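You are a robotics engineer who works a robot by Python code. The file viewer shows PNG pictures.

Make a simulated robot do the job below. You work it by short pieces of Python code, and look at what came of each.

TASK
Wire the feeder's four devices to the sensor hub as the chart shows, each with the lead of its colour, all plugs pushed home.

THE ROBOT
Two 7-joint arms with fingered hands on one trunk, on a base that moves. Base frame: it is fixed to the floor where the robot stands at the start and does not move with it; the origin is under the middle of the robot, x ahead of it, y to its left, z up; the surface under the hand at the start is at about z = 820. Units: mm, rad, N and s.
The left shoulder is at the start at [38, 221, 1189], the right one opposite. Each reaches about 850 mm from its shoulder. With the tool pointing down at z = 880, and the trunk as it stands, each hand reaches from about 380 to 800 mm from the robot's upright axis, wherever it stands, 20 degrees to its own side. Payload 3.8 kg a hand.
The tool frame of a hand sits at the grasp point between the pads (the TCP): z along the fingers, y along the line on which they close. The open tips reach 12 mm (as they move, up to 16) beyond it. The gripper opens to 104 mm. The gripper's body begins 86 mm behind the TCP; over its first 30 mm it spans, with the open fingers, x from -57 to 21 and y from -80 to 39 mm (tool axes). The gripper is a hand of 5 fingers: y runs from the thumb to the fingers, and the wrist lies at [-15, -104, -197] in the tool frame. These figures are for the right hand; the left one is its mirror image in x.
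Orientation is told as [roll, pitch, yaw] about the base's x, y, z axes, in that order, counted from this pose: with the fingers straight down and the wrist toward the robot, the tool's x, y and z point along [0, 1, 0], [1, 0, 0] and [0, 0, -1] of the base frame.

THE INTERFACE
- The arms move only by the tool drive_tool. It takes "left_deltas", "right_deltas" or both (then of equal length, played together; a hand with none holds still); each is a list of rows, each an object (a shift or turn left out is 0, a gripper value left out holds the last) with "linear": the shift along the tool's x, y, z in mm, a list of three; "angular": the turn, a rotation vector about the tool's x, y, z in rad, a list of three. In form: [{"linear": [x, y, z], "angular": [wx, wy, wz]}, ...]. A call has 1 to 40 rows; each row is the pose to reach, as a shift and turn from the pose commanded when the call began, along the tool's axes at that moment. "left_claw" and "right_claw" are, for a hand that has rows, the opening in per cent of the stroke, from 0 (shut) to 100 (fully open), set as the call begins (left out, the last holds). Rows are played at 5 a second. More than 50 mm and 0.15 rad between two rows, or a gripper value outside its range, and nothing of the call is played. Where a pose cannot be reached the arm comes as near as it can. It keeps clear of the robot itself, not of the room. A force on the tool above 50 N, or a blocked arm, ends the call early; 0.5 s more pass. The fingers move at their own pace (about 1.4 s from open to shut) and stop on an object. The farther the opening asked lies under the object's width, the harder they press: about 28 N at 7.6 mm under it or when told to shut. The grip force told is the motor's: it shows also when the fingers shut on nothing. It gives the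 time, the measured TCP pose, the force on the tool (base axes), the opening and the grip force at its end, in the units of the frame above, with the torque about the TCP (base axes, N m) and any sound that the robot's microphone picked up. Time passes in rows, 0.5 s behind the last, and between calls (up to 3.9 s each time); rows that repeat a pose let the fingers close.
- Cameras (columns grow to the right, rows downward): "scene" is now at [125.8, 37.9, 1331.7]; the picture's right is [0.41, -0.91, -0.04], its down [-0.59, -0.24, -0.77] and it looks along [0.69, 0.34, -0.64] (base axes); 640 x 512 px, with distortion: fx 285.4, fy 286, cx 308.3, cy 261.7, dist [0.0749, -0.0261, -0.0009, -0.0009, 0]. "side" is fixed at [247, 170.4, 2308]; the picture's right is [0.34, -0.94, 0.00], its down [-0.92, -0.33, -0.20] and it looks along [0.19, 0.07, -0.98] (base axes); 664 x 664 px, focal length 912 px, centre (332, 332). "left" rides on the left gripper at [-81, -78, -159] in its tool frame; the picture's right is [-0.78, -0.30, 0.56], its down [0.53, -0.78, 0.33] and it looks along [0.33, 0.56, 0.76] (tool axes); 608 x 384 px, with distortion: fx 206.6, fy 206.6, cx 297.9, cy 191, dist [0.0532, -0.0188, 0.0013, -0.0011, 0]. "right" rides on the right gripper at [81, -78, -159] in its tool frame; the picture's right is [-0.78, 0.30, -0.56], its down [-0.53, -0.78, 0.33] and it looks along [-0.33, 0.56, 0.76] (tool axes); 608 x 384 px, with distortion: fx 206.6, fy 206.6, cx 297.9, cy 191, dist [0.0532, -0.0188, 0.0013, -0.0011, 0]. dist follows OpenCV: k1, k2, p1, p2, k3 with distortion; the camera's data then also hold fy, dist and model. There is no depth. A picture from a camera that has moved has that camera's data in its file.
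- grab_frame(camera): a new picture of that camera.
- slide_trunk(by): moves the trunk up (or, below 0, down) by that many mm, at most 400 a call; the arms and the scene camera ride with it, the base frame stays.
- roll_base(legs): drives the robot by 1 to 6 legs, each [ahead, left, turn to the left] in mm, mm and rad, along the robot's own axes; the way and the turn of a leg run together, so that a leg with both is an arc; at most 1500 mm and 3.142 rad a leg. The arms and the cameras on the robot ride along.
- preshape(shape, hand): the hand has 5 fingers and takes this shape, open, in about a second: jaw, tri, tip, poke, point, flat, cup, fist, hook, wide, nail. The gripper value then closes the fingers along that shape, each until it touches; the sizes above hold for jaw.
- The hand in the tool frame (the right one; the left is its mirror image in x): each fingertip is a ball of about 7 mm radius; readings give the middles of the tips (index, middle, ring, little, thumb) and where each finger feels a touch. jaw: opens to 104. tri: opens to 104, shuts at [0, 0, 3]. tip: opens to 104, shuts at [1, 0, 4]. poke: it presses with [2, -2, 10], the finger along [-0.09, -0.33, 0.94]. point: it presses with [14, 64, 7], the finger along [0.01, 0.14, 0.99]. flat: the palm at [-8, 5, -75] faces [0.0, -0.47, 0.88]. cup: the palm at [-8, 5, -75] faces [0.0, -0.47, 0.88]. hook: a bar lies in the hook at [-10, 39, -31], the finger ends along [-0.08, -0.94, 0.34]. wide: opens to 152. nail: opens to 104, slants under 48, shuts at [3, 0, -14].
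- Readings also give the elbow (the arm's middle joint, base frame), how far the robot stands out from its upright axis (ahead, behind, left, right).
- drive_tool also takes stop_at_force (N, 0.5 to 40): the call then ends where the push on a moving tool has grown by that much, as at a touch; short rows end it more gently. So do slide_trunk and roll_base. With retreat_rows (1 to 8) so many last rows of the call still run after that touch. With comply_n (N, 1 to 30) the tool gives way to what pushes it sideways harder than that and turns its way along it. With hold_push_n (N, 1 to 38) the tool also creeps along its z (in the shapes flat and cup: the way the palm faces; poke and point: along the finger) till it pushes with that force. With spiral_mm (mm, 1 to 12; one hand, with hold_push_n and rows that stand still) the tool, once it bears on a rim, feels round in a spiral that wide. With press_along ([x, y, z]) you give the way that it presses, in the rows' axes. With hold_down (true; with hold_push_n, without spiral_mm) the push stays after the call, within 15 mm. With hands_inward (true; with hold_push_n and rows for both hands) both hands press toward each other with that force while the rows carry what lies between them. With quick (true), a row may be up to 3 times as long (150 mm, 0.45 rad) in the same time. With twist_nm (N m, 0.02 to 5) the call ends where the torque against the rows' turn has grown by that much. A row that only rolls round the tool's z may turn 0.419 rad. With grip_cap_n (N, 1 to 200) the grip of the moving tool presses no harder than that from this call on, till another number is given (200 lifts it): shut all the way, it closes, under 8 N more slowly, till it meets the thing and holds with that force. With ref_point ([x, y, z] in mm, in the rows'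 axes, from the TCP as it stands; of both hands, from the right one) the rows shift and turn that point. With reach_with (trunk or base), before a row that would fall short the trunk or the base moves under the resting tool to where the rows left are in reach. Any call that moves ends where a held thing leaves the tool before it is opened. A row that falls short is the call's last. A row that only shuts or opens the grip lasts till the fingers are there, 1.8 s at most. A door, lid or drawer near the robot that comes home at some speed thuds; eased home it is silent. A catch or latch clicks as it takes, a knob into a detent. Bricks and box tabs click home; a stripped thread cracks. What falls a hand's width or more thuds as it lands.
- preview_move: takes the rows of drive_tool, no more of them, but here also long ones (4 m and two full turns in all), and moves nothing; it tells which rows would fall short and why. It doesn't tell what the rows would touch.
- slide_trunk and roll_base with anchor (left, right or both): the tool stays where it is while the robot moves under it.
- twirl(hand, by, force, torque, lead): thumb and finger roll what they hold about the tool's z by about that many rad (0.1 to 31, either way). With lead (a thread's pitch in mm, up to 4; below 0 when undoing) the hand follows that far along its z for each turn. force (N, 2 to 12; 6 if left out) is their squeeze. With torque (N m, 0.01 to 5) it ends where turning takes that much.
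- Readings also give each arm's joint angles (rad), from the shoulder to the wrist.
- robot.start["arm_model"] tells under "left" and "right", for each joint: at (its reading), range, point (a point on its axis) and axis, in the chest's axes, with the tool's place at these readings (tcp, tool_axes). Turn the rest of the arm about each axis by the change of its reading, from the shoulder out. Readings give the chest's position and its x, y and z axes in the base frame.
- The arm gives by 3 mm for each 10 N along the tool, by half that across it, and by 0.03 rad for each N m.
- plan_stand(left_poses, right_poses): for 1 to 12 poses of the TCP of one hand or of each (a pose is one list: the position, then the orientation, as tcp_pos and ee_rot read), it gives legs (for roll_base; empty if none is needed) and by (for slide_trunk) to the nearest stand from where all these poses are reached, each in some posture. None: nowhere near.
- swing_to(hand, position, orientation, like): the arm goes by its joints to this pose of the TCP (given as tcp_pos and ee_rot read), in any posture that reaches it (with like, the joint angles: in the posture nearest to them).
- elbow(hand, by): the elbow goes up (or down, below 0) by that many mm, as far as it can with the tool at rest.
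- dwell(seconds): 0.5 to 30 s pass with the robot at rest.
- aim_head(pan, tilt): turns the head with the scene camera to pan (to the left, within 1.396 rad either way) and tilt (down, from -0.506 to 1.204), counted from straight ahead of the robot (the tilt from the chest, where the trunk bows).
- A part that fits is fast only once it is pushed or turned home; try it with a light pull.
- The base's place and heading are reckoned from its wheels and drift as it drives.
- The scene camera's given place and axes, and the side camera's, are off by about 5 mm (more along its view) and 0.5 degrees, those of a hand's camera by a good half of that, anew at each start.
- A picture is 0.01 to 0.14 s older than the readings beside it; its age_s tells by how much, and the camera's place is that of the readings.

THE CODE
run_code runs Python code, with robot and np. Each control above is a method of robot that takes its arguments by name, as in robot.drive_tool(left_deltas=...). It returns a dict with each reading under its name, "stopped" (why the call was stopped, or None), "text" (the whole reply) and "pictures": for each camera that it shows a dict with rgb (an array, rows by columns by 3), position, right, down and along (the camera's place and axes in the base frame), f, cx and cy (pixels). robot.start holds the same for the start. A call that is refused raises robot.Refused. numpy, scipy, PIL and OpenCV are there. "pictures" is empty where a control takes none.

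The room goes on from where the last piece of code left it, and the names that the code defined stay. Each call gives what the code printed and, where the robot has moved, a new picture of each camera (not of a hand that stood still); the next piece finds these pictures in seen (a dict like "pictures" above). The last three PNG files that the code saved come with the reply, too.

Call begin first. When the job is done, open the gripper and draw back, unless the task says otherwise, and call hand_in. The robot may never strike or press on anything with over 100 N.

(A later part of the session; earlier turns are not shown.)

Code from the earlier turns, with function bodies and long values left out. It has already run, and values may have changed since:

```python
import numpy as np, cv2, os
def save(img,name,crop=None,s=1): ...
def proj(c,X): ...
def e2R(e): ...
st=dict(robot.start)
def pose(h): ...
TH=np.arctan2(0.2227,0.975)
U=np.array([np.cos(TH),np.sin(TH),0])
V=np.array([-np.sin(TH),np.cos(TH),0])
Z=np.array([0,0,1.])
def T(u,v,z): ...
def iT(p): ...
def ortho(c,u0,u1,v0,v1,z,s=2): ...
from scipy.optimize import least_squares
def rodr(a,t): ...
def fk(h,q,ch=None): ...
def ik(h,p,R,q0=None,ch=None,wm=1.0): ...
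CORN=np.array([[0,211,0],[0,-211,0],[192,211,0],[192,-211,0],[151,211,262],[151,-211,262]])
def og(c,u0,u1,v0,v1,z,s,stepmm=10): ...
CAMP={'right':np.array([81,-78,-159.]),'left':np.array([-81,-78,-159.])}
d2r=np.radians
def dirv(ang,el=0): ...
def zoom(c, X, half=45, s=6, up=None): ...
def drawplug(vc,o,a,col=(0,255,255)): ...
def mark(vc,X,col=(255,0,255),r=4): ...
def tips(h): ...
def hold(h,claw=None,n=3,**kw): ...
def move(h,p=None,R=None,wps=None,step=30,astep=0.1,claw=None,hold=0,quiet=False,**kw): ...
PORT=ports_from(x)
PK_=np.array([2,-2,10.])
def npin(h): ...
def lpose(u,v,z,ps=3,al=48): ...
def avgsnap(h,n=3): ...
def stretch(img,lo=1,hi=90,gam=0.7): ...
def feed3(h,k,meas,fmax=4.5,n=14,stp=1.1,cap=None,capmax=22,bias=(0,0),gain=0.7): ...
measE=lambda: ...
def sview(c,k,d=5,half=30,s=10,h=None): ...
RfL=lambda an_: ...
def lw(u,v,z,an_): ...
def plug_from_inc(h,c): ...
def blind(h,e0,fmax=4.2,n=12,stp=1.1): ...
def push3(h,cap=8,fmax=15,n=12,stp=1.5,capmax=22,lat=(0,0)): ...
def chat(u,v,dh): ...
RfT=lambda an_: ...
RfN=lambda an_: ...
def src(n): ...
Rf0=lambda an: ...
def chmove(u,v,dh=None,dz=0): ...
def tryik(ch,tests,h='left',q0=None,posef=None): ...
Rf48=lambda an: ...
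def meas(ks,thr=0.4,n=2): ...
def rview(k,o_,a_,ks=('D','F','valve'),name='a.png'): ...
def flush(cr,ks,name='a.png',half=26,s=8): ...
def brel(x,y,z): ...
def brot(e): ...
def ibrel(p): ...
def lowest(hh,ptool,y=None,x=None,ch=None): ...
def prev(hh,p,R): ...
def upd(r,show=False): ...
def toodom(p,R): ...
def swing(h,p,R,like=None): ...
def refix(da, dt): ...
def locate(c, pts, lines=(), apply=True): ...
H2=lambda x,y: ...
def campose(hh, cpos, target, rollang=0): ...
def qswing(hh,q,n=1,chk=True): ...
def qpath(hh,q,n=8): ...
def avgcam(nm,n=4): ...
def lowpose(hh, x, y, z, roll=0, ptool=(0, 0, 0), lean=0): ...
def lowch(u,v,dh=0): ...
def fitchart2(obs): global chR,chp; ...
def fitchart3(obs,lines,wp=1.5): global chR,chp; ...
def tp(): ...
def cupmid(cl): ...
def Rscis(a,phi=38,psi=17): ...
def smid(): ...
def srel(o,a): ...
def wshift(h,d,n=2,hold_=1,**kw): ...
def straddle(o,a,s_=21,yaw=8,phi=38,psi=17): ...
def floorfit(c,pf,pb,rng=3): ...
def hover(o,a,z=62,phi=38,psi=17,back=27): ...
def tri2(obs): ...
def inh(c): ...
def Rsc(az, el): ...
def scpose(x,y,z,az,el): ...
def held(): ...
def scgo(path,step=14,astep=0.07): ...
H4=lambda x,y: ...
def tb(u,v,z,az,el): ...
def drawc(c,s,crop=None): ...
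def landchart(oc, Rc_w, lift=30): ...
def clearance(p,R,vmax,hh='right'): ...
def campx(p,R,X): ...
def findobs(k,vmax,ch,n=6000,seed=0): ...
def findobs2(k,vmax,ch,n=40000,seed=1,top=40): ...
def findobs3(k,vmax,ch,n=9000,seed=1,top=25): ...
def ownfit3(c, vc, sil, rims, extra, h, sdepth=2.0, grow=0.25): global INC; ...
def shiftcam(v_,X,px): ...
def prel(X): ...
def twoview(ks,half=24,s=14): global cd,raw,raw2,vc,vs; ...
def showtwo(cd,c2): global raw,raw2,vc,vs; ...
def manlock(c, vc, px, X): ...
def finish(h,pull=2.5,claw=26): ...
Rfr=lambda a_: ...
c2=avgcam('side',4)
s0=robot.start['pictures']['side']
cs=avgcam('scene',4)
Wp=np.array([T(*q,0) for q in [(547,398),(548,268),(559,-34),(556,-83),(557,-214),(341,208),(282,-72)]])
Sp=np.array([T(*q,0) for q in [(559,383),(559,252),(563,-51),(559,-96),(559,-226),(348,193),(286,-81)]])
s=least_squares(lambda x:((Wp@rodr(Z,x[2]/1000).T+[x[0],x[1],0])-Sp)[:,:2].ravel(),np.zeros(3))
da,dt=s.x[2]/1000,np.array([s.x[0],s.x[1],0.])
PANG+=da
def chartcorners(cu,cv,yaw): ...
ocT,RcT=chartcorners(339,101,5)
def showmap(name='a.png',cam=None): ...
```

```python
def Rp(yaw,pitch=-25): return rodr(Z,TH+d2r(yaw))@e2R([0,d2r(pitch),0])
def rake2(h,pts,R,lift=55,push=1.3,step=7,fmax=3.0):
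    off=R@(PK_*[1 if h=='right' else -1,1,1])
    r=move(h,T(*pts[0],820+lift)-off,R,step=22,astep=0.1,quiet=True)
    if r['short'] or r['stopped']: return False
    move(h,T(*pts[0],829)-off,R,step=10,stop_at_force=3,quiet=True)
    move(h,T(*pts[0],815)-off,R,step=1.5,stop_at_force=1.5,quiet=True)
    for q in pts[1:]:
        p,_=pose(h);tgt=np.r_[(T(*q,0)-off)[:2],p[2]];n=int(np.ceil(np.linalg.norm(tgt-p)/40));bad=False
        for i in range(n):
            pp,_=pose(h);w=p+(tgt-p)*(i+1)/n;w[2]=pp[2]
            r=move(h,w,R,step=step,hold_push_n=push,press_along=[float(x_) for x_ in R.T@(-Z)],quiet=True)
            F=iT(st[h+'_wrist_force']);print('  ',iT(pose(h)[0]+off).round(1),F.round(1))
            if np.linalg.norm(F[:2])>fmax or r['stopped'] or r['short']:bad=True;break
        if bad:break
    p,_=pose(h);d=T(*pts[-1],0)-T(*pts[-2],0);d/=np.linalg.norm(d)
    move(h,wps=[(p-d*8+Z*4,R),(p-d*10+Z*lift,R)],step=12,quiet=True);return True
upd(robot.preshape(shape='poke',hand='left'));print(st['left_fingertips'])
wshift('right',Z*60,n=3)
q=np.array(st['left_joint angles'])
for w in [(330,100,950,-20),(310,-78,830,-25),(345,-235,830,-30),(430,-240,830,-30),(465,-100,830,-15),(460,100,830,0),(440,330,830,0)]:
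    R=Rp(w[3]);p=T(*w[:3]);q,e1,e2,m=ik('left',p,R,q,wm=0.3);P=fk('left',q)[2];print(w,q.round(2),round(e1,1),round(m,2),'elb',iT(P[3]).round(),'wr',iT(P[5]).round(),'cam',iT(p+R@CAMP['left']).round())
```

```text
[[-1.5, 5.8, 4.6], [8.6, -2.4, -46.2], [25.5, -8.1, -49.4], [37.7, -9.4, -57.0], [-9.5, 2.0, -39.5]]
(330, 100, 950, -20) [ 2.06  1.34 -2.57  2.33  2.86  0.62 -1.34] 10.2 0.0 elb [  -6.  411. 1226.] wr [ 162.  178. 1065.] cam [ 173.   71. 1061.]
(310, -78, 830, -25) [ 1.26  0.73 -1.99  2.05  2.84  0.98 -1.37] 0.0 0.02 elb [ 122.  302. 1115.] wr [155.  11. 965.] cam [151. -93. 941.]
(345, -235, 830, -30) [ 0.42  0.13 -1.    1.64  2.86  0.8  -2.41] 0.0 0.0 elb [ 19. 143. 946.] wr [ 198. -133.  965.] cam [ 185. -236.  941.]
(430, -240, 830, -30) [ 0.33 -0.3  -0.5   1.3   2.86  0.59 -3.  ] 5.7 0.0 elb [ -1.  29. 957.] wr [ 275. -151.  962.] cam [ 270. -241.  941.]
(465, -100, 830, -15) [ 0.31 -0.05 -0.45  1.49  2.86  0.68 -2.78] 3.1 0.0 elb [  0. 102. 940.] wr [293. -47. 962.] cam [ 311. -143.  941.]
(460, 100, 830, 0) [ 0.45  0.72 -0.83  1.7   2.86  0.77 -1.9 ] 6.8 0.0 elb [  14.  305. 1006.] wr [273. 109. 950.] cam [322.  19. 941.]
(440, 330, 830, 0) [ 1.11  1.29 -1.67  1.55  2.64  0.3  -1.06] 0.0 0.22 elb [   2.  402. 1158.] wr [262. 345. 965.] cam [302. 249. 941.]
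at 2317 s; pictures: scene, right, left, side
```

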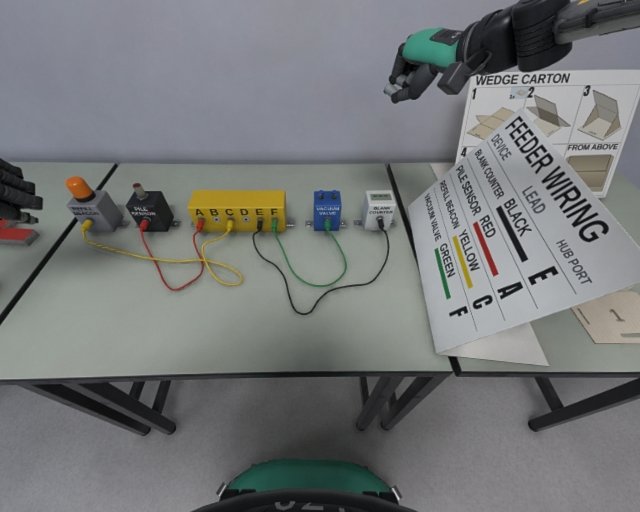

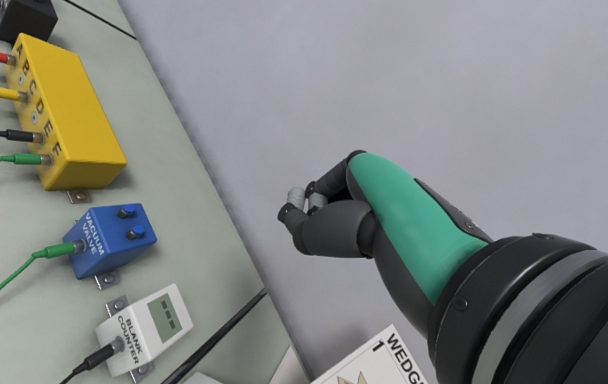

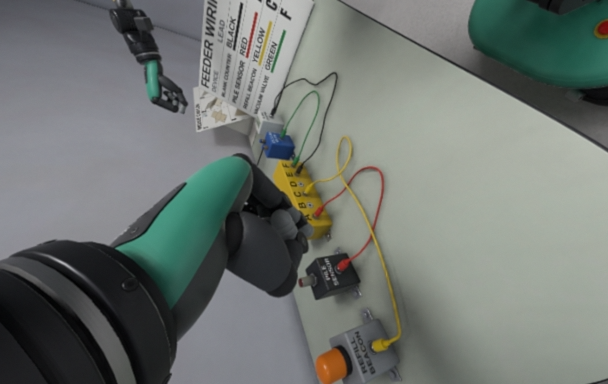

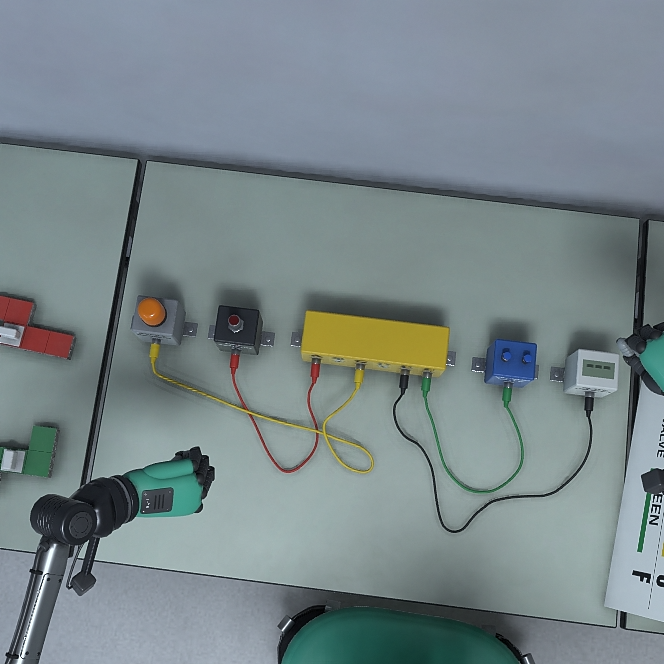

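```python
q=np.array(st['left_joint angles']);okk=True
wps=[lpose(380,150,980,0,10),lpose(380,0,950,20,0),(T(360,-60,920),Rp(-30,-10))]
for p,R in wps+[(T(*w[:3]),Rp(w[3],-10)) for w in [(310,-78,830,-30),(345,-235,830,-30),(430,-240,830,-30),(465,-100,830,-15),(460,100,830,0),(440,330,830,0)]]:
    q,e1,e2,m=ik('left',p,R,q,wm=0.3);P=fk('left',q)[2];print(iT(p).round(),q.round(2),round(e1,1),round(m,2),'elb',iT(P[3]).round(),'wr',iT(P[5]).round(),'cam',iT(p+R@CAMP['left']).round());okk&=e1<1 and m>0.05
if okk:
    for p,R in wps: move('left',p,R,step=25,astep=0.1)
```

```text
[385. 150. 966.] [ 1.18  1.08 -1.11  1.58  1.9  -1.2  -1.26] 0.0 0.8 elb [  59.  374. 1156.] wr [ 366.  254. 1163.] cam [ 278.  228. 1109.]
[383.   1. 936.] [ 1.21  0.81 -1.23  1.66  1.57 -1.02 -0.5 ] 0.0 0.85 elb [ 113.  321. 1131.] wr [ 361.  104. 1133.] cam [ 280.   47. 1095.]
[360. -60. 920.] [ 0.94  0.76 -1.17  2.03  0.55 -1.03  0.75] 0.0 0.48 elb [  91.  310. 1076.] wr [ 249.   22. 1096.] cam [ 229.  -78. 1063.]
[310. -78. 830.] [ 0.69  0.71 -1.21  2.02  0.23 -0.95  0.85] 0.0 0.5 elb [  55.  299. 1027.] wr [ 199.    4. 1006.] cam [179. -96. 973.]
[ 345. -235.  830.] [ 1.    0.21 -1.49  1.57  0.25 -1.01  1.07] 0.0 0.61 elb [ 142.  161. 1044.] wr [ 234. -153. 1006.] cam [ 214. -253.  973.]
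[ 430. -240.  830.] [ 1.03  0.07 -1.35  1.2   0.38 -0.84  0.82] 0.0 0.47 elb [ 149.  120. 1051.] wr [ 319. -158. 1006.] cam [ 299. -258.  973.]
[ 465. -100.  830.] [ 0.9   0.34 -1.16  1.41  0.27 -0.95  0.88] 0.0 0.74 elb [ 124.  200. 1032.] wr [ 336.  -50. 1006.] cam [ 343. -151.  973.]
[460. 100. 830.] [ 0.64  0.7  -0.83  1.64  0.28 -0.96  0.86] 0.0 0.87 elb [  52.  301. 1026.] wr [ 323.  115. 1006.] cam [356.  19. 973.]
[440. 330. 830.] [ 0.33  0.99 -0.39  1.49  0.84 -0.65  0.25] 0.0 1.03 elb [ -21.  368. 1059.] wr [ 303.  345. 1006.] cam [336. 249. 973.]
L t2319 p [385.7 151.7 965.7] F [0.  0.  0.4] open 0.0 g 0.0 elb [  63.  379. 1175.] q [ 1.33  1.1  -1.31  1.58  1.98 -1.15 -1.28]
L t2321 p [384.1   0.2 934.1] F [-0.1 -0.6 -0.3] open 0.0 g 0.0 elb [ 118.  328. 1159.] q [ 1.35  0.83 -1.43  1.65  1.67 -0.92 -0.51]
L t2323 p [359.9 -59.4 920.7] F [-0.  -0.1  0.5] open 0.0 g 0.0 elb [ 116.  322. 1123.] q [ 1.22  0.81 -1.46  2.04  0.58 -0.95  0.94]
at 2323 s; pictures: scene, left, side
```

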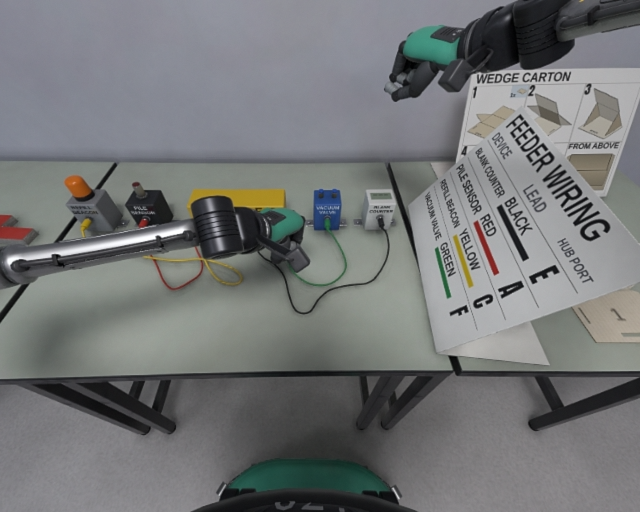

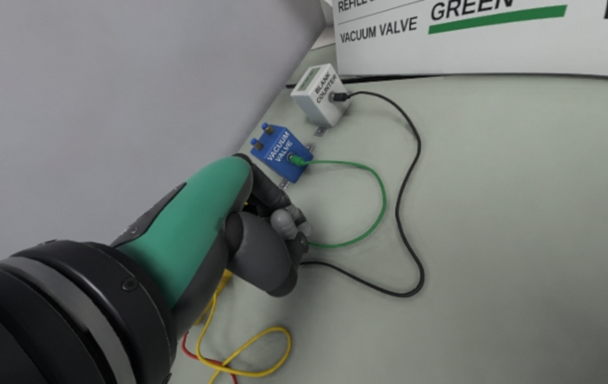

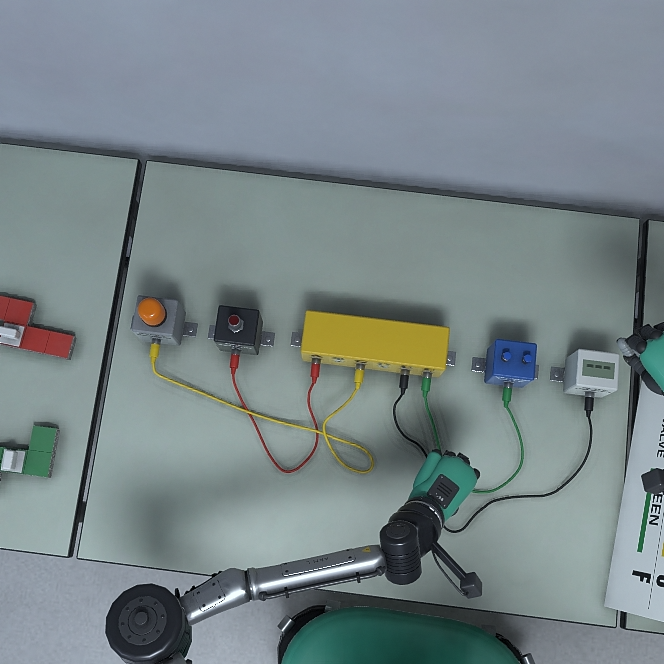

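```python
R=Rp(-30,-10)
rake2('left',[(308,-80),(303,-160),(300,-235)],R)
rake2('left',[(395,-140),(400,-200),(400,-238)],R)
move('left',T(330,150,960),R,step=25,quiet=True);showmap()
```

```text
STOPPED: stopped in row 9 (left hand): the force on the tool changed by as much as was asked; the commanded pose now lies on the row's line, as far along as the tool got
   [ 304.5 -120.   820.5] [-0.6  0.5  1.1]
   [ 305.3 -160.6  820.5] [0.2 0.8 1.9]
   [ 301.7 -197.4  820.3] [-0.5  1.2  1.8]
   [ 300.4 -235.5  819. ] [0.2 0.8 0.9]
STOPPED: stopped in row 9 (left hand): the force on the tool changed by as much as was asked; the commanded pose now lies on the row's line, as far along as the tool got
   [ 398.  -168.9  820.1] [0.  1.  0.4]
   [ 400.1 -201.5  820.7] [2.  1.3 0.6]
   [ 405.2 -230.8  820.9] [9.4 9.5 2.5]
at 2354 s; pictures: scene, left, side, a.png
```

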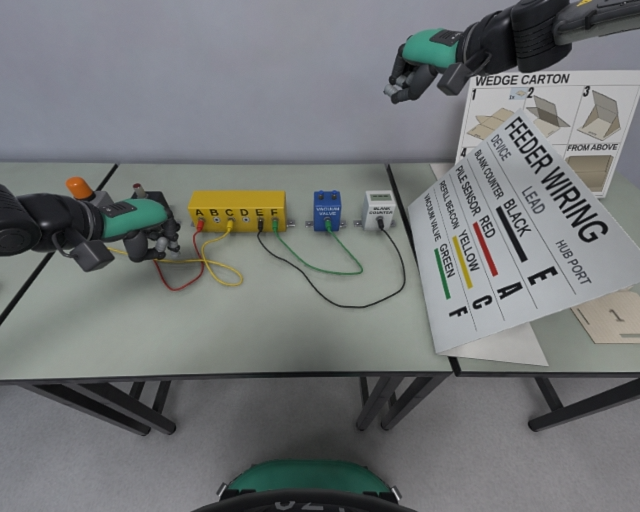

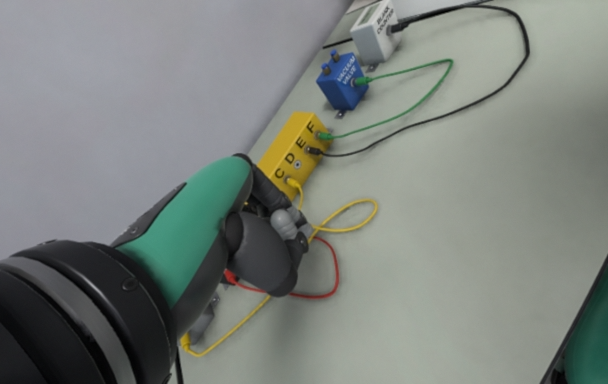

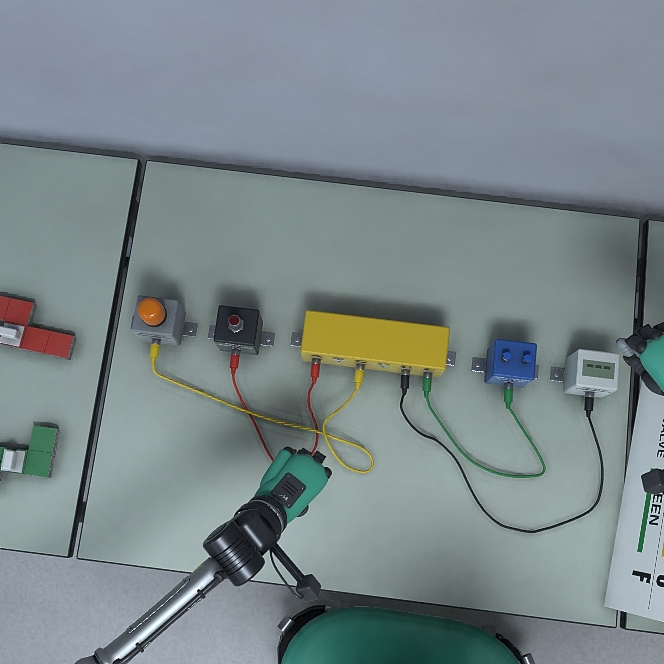

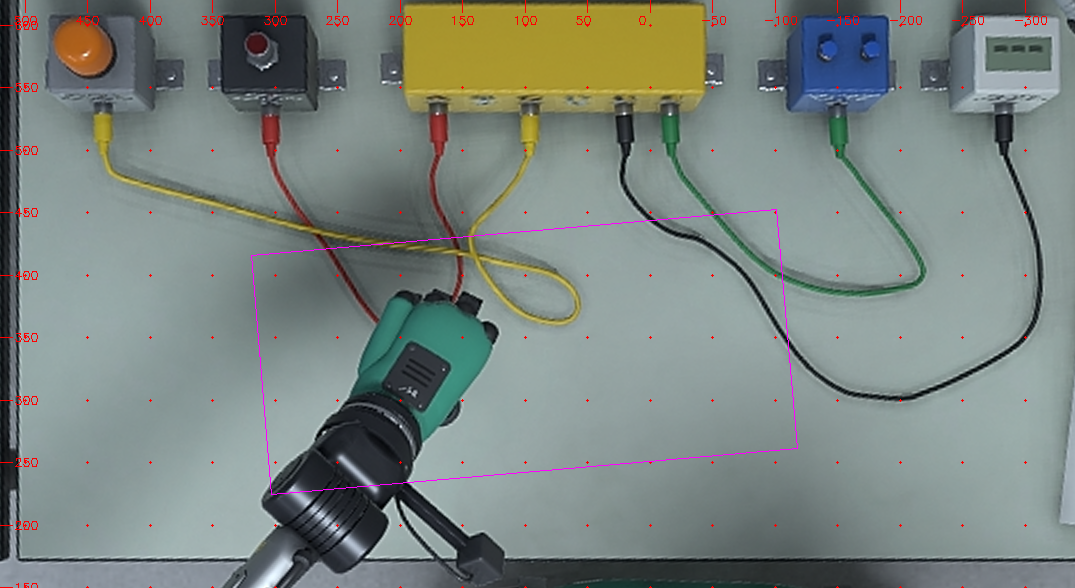

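```python
c3=avgcam('side',6)
rows=[]
for c_ in (c2,c3):
    rows.append(np.hstack([stretch(ortho(c_,480,560,v-30,v+30,865,6),0.5,99.5,0.8) for v in (25,-10,-140,-272)]))
save(np.vstack(rows),'a.png')
move('left',T(400,-20,905),Rp(-10,-10),step=25,quiet=True,hold=2)
move('left',*lpose(420,-60,880,150,0),step=15,astep=0.1,hold=2)
cl=avgsnap('left',3);flush(cl,['valve','F','E'],'b.png')
```

```text
L t2359 p [418.1 -58.8 865.5] F [-0.3 -0.4 -1.1] open 0.0 g 0.1 elb [ 152.  124. 1056.] q [ 1.03  0.07 -1.15  1.22  0.26 -1.91  1.91]
at 2359 s; pictures: scene, left, side, a.png, b.png
```

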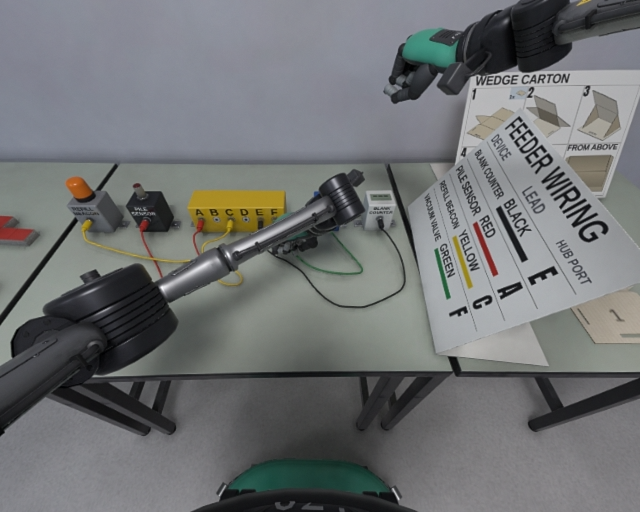

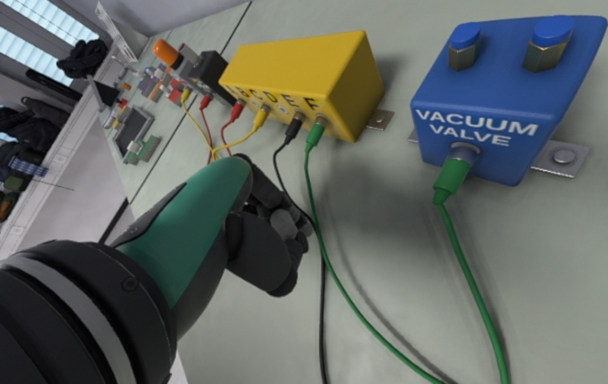

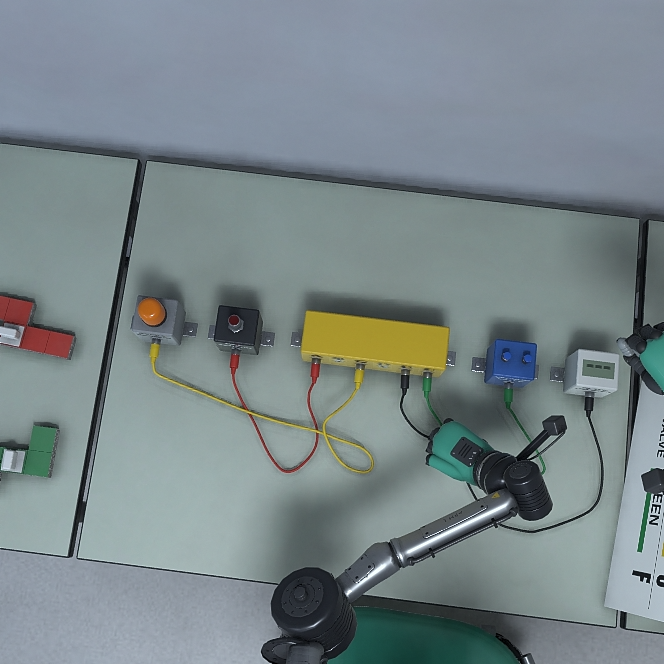

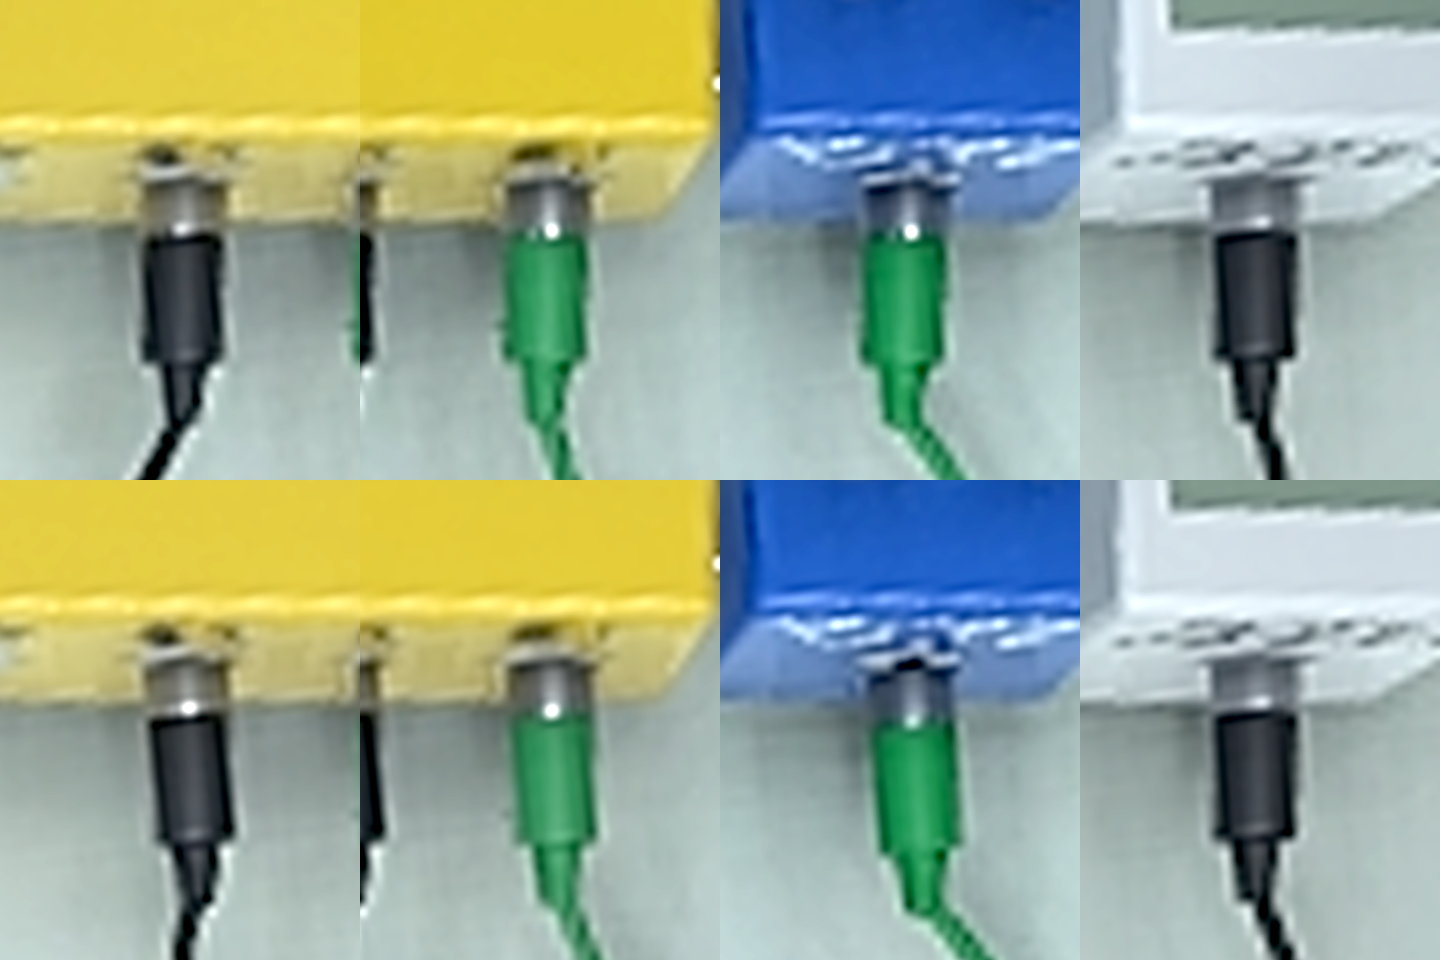

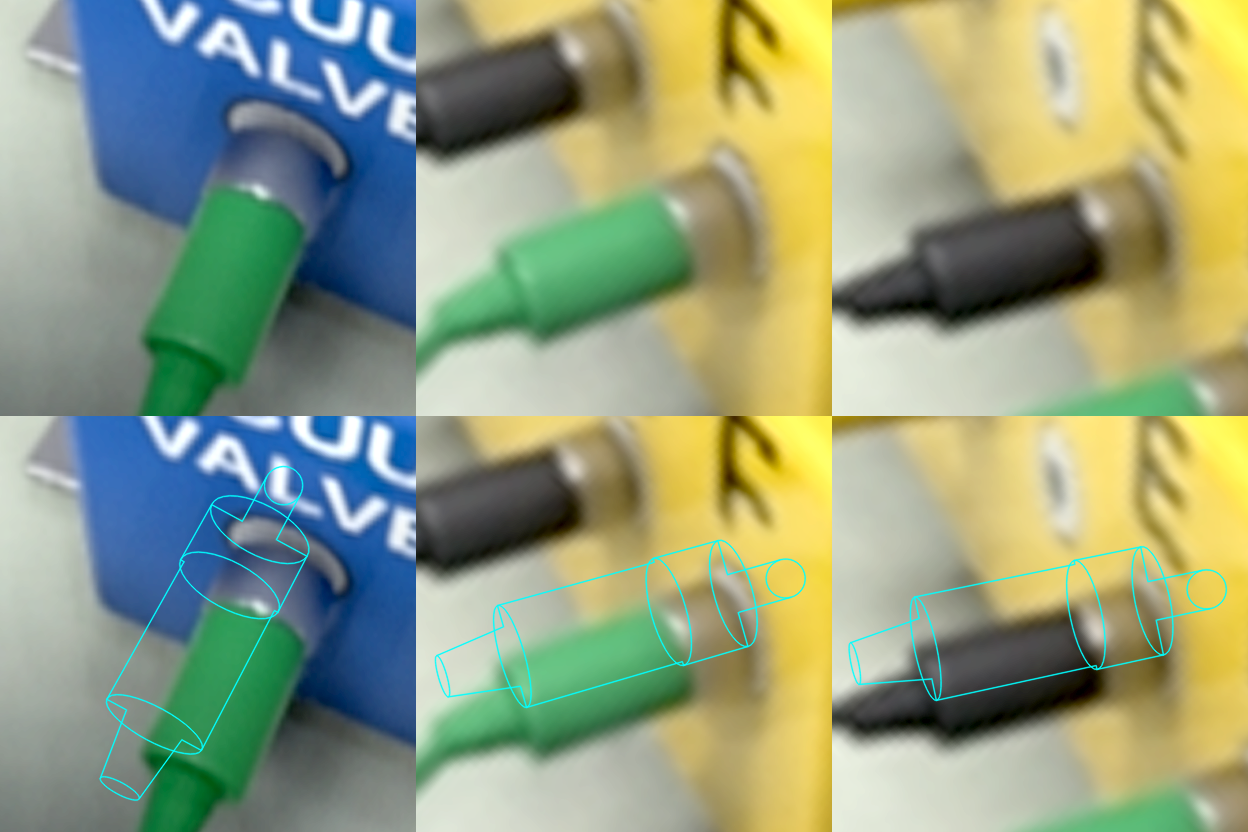

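```python
h='left'
p,R=pose(h)
move(h,p+Z*60,R,step=15)
for ps,(u_,v_) in [(120,(400,-40)),(80,(380,-10)),(50,(360,20))]:
    pp,RR=lpose(u_,v_,950,ps,0)
    r=move(h,pp,RR,step=25)
    print(np.round(st['left_joints'],2) if 'left_joints' in st else [k_ for k_ in st if 'joint' in k_])
showmap()
```

```text
L t2361 p [416.9 -59.5 926. ] F [-0.3 -0.7 -0.8] open 0.0 g 0.1 elb [ 172.  133. 1084.] q [ 1.15  0.11 -1.18  1.3   0.4  -2.01  1.93]
L t2362 p [398.6 -36.4 935.8] F [ 0.6 -0.7 -0.3] open 0.0 g 0.0 elb [ 166.  221. 1110.] q [ 1.24  0.43 -1.34  1.7   0.56 -1.76  1.66]
['left_joint angles', 'right_joint angles', "left joints allow a turn about the tool's z of", "right joints allow a turn about the tool's z of"]
L t2364 p [381.4  -7.6 935.7] F [-0.8 -0.6 -0.1] open 0.0 g 0.1 elb [ 122.  314. 1129.] q [ 1.23  0.78 -1.35  1.95  0.72 -1.25  1.05]
['left_joint angles', 'right_joint angles', "left joints allow a turn about the tool's z of", "right joints allow a turn about the tool's z of"]
L t2366 p [361.8  22.  936.9] F [-0.7  0.1 -0.9] open 0.0 g 0.0 elb [  83.  355. 1149.] q [ 1.23  0.98 -1.33  1.96  1.11 -0.94  0.34]
['left_joint angles', 'right_joint angles', "left joints allow a turn about the tool's z of", "right joints allow a turn about the tool's z of"]
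at 2366 s; pictures: scene, left, side, a.png
```

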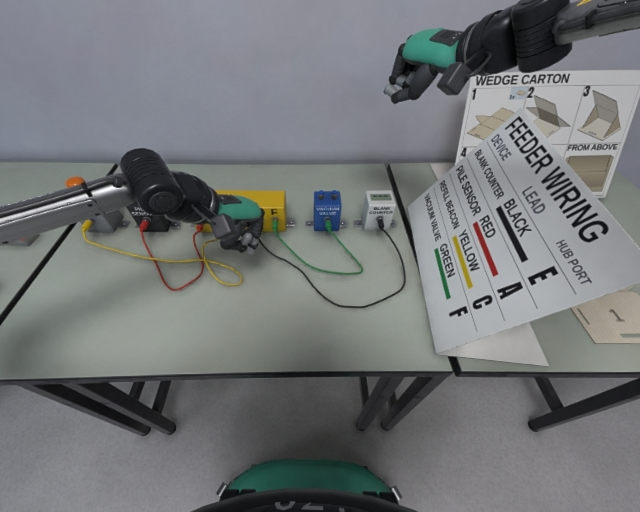

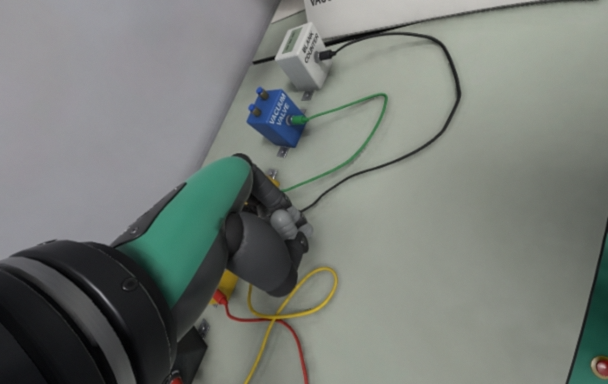

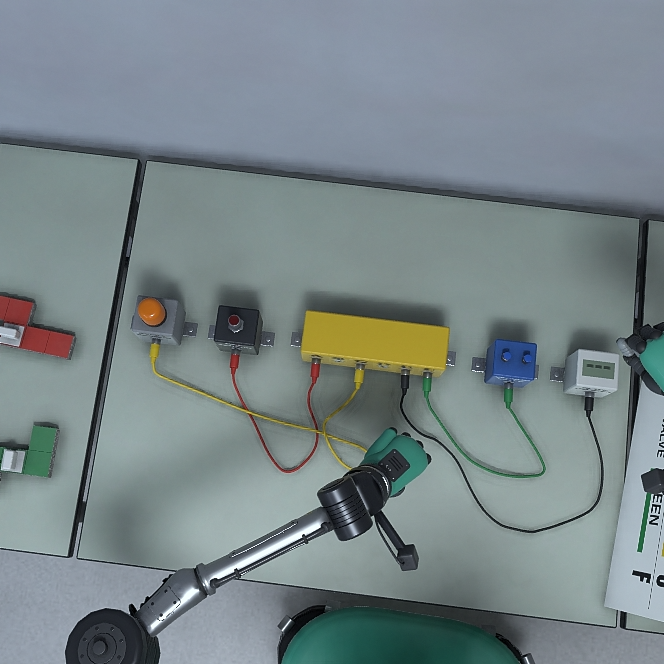

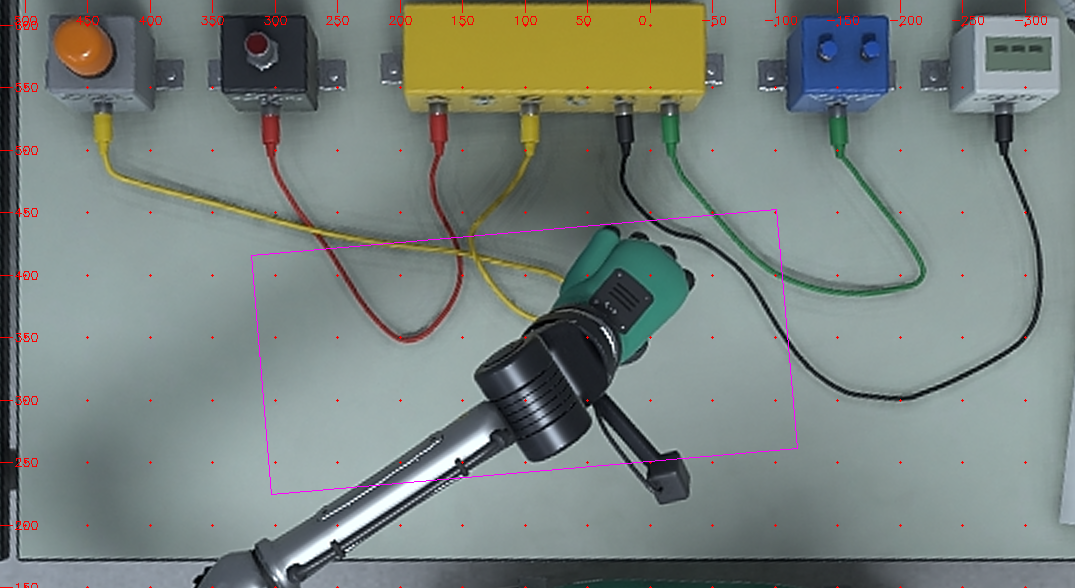

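```python
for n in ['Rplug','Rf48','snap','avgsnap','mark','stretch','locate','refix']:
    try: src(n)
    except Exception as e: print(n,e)
h='left';k='valve'
upd(robot.preshape(shape='nail',hand='left'))
hold(h,22,3)
wp=[lpose(380,-20,960,20,15),lpose(420,-80,950,3,35),lpose(470,-134,925,1,48)]
q=None
for p_,R_ in wp:
    q,e1,e2,m=ik(h,p_,R_,q);print(q.round(2),round(e1,1),round(e2,3),round(m,2))
p_,R_=lpose(508,-134,865,1,48);q,e1,e2,m=ik(h,p_,R_,q);print(q.round(2),round(e1,1),round(e2,3),round(m,2))
```

```text
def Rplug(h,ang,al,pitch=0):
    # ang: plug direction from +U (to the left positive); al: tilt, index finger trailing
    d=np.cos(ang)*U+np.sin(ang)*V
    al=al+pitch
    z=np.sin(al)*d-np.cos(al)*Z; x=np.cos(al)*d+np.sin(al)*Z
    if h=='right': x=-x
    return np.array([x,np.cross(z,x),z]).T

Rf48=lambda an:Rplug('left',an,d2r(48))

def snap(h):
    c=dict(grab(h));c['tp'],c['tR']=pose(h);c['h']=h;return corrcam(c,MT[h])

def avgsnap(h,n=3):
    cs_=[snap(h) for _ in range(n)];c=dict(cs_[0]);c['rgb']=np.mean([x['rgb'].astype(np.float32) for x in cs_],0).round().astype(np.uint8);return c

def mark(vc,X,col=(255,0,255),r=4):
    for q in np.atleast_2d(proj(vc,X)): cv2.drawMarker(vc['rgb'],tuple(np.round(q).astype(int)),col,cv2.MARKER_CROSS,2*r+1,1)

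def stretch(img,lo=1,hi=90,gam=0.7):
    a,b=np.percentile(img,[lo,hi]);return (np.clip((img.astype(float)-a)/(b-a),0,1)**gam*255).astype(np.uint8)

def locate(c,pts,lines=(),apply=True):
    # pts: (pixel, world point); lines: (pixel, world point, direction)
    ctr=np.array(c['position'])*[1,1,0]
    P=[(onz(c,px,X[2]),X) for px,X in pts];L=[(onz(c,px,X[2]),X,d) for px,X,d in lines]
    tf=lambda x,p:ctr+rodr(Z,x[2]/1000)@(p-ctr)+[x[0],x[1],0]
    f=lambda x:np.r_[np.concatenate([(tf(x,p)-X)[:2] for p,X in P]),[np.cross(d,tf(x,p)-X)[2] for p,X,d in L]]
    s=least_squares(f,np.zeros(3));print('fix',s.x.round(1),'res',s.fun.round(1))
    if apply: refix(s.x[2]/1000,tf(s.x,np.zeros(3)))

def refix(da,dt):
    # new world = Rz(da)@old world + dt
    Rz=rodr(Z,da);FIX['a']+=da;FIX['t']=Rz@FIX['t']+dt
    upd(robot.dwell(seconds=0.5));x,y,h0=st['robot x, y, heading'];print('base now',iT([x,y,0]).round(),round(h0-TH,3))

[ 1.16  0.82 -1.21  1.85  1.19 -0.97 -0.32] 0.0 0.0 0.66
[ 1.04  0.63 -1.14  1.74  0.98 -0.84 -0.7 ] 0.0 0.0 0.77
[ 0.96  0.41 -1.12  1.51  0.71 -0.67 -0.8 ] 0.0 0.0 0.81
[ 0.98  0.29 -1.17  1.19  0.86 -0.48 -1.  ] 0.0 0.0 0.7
at 2369 s; pictures: scene, left, side
```

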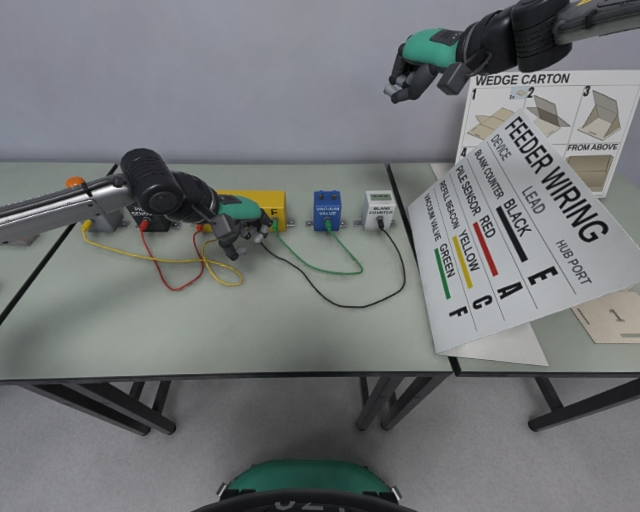

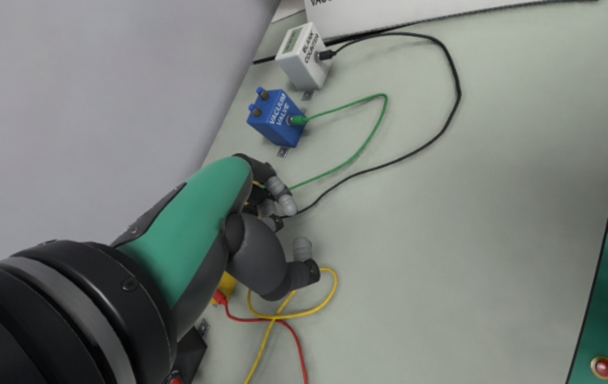

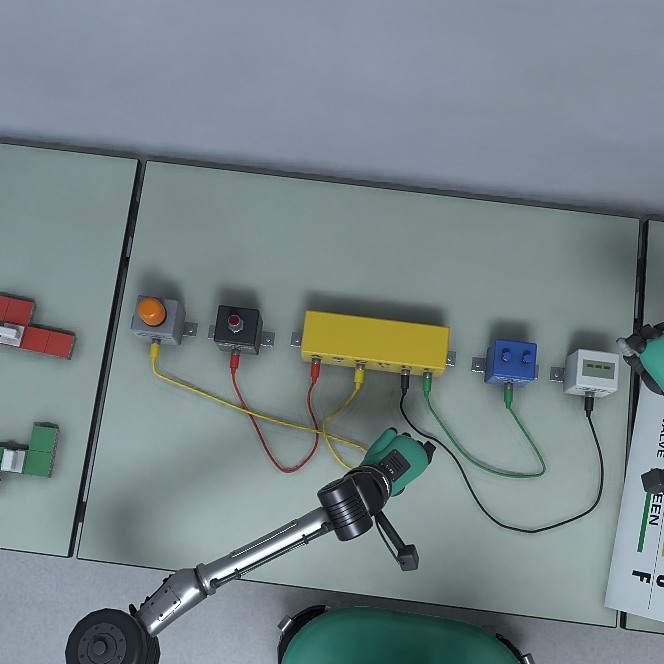

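```python
move(h,wps=wp,step=22,astep=0.09,hold=2)
c=avgsnap(h,3)
ims=[]
for kk in ('valve','counter','F'):
    vr=zoom(c,PORT[kk]-dirv(PANG)*15,35,6);vr['rgb']=stretch(vr['rgb'],0.5,99,0.7);raw=vr['rgb'].copy();drawplug(vr,PORT[kk],dirv(PANG));ims.append(np.vstack([raw,vr['rgb']]))
save(np.hstack(ims),'a.png')
print([iT(t).round(1) for t in tips(h)])
```

```text
L t2373 p [ 482.8 -132.7  917.1] F [ 0.1 -0.4  0. ] open 22.2 g 0.1 elb [ 158.  237. 1105.] q [ 1.22  0.48 -1.46  1.51  0.72 -0.52 -0.5 ]
[array([ 472.5, -152.1,  923.4]), array([ 454.2, -130.3,  955.3]), array([ 458.4, -125.6,  973. ]), array([ 462.2, -125.2,  985.1]), array([ 470.2, -114.1,  925.8])]
at 2373 s; pictures: scene, left, side, a.png
```

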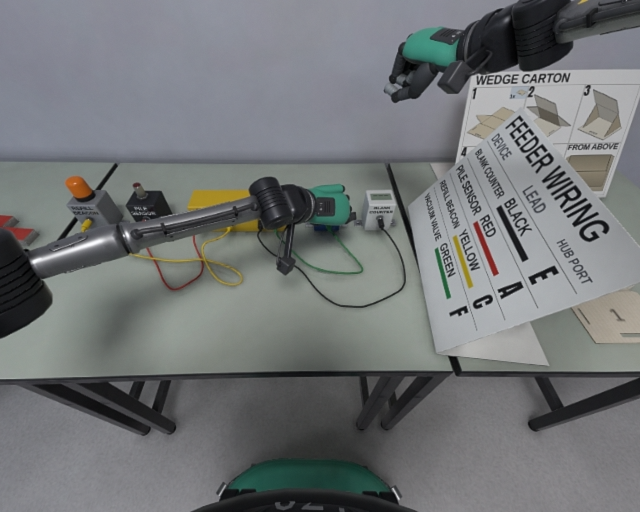

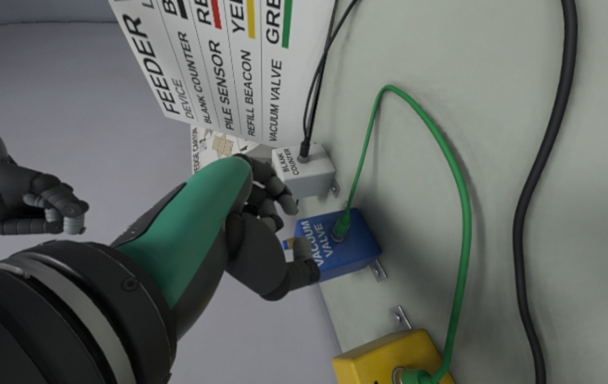

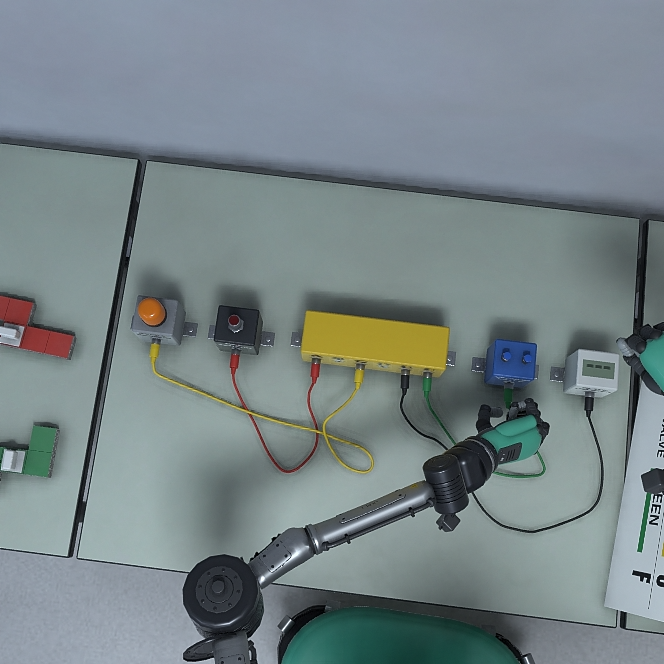

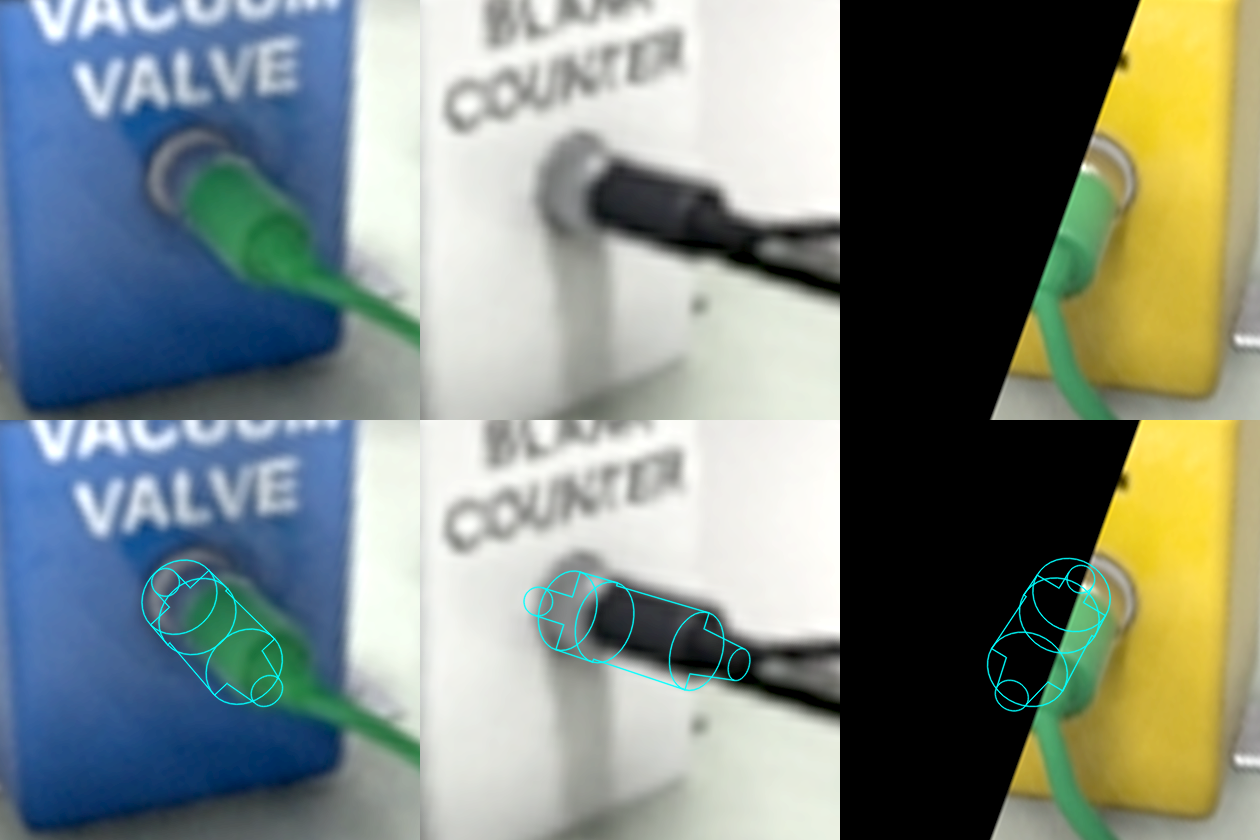

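```python
obs={'valve':(196,180),'counter':(158,183),'F':(255,180)}
vcs={kk:zoom(c,PORT[kk]-dirv(PANG)*15,35,6) for kk in obs}
f=lambda x:np.r_[np.concatenate([proj(vcs[kk],PORT[kk]+x[0]*U+x[1]*V+x[2]*Z)-np.array(obs[kk]) for kk in obs])/3,x[2]/2]
s=least_squares(f,np.zeros(3));print(s.x,s.fun.round(1))
dP=s.x[0]*U+s.x[1]*V+s.x[2]*Z
o=PORT['valve']+dP;an=PANG-d2r(3)
g=o-dirv(an)*22;Rk=Rf48(PANG)
move(h,g+Z*22-dirv(PANG)*4-Rk@npin(h),Rk,step=10,hold=2,stop_at_force=3)
c=avgsnap(h,3)
vr=zoom(c,o-dirv(PANG)*15,45,7);vr['rgb']=stretch(vr['rgb'],0.5,99,0.7);raw=vr['rgb'].copy();drawplug(vr,o,dirv(an));mark(vr,tips(h)[[0,4]]);save(np.hstack([raw,vr['rgb']]),'a.png')
print([iT(t).round(1) for t in tips(h)],iT(g))
```

```text
[ 1.41 -3.88 -0.84] [ 0.5 -1.5  0.2  1.8 -0.3 -0.5 -0.4]
L t2376 p [ 517.9 -139.4  878. ] F [0.2 0.9 0.6] open 22.2 g 0.0 elb [ 166.  204. 1104.] q [ 1.24  0.36 -1.54  1.25  0.87 -0.37 -0.65]
[array([ 507.4, -158.7,  884.4]), array([ 489.3, -136.7,  916.2]), array([ 493.5, -132. ,  933.8]), array([ 497.4, -131.6,  946. ]), array([ 505.4, -120.7,  886.6])] [ 509.16 -136.61  864.36]
at 2376 s; pictures: scene, left, side, a.png
```

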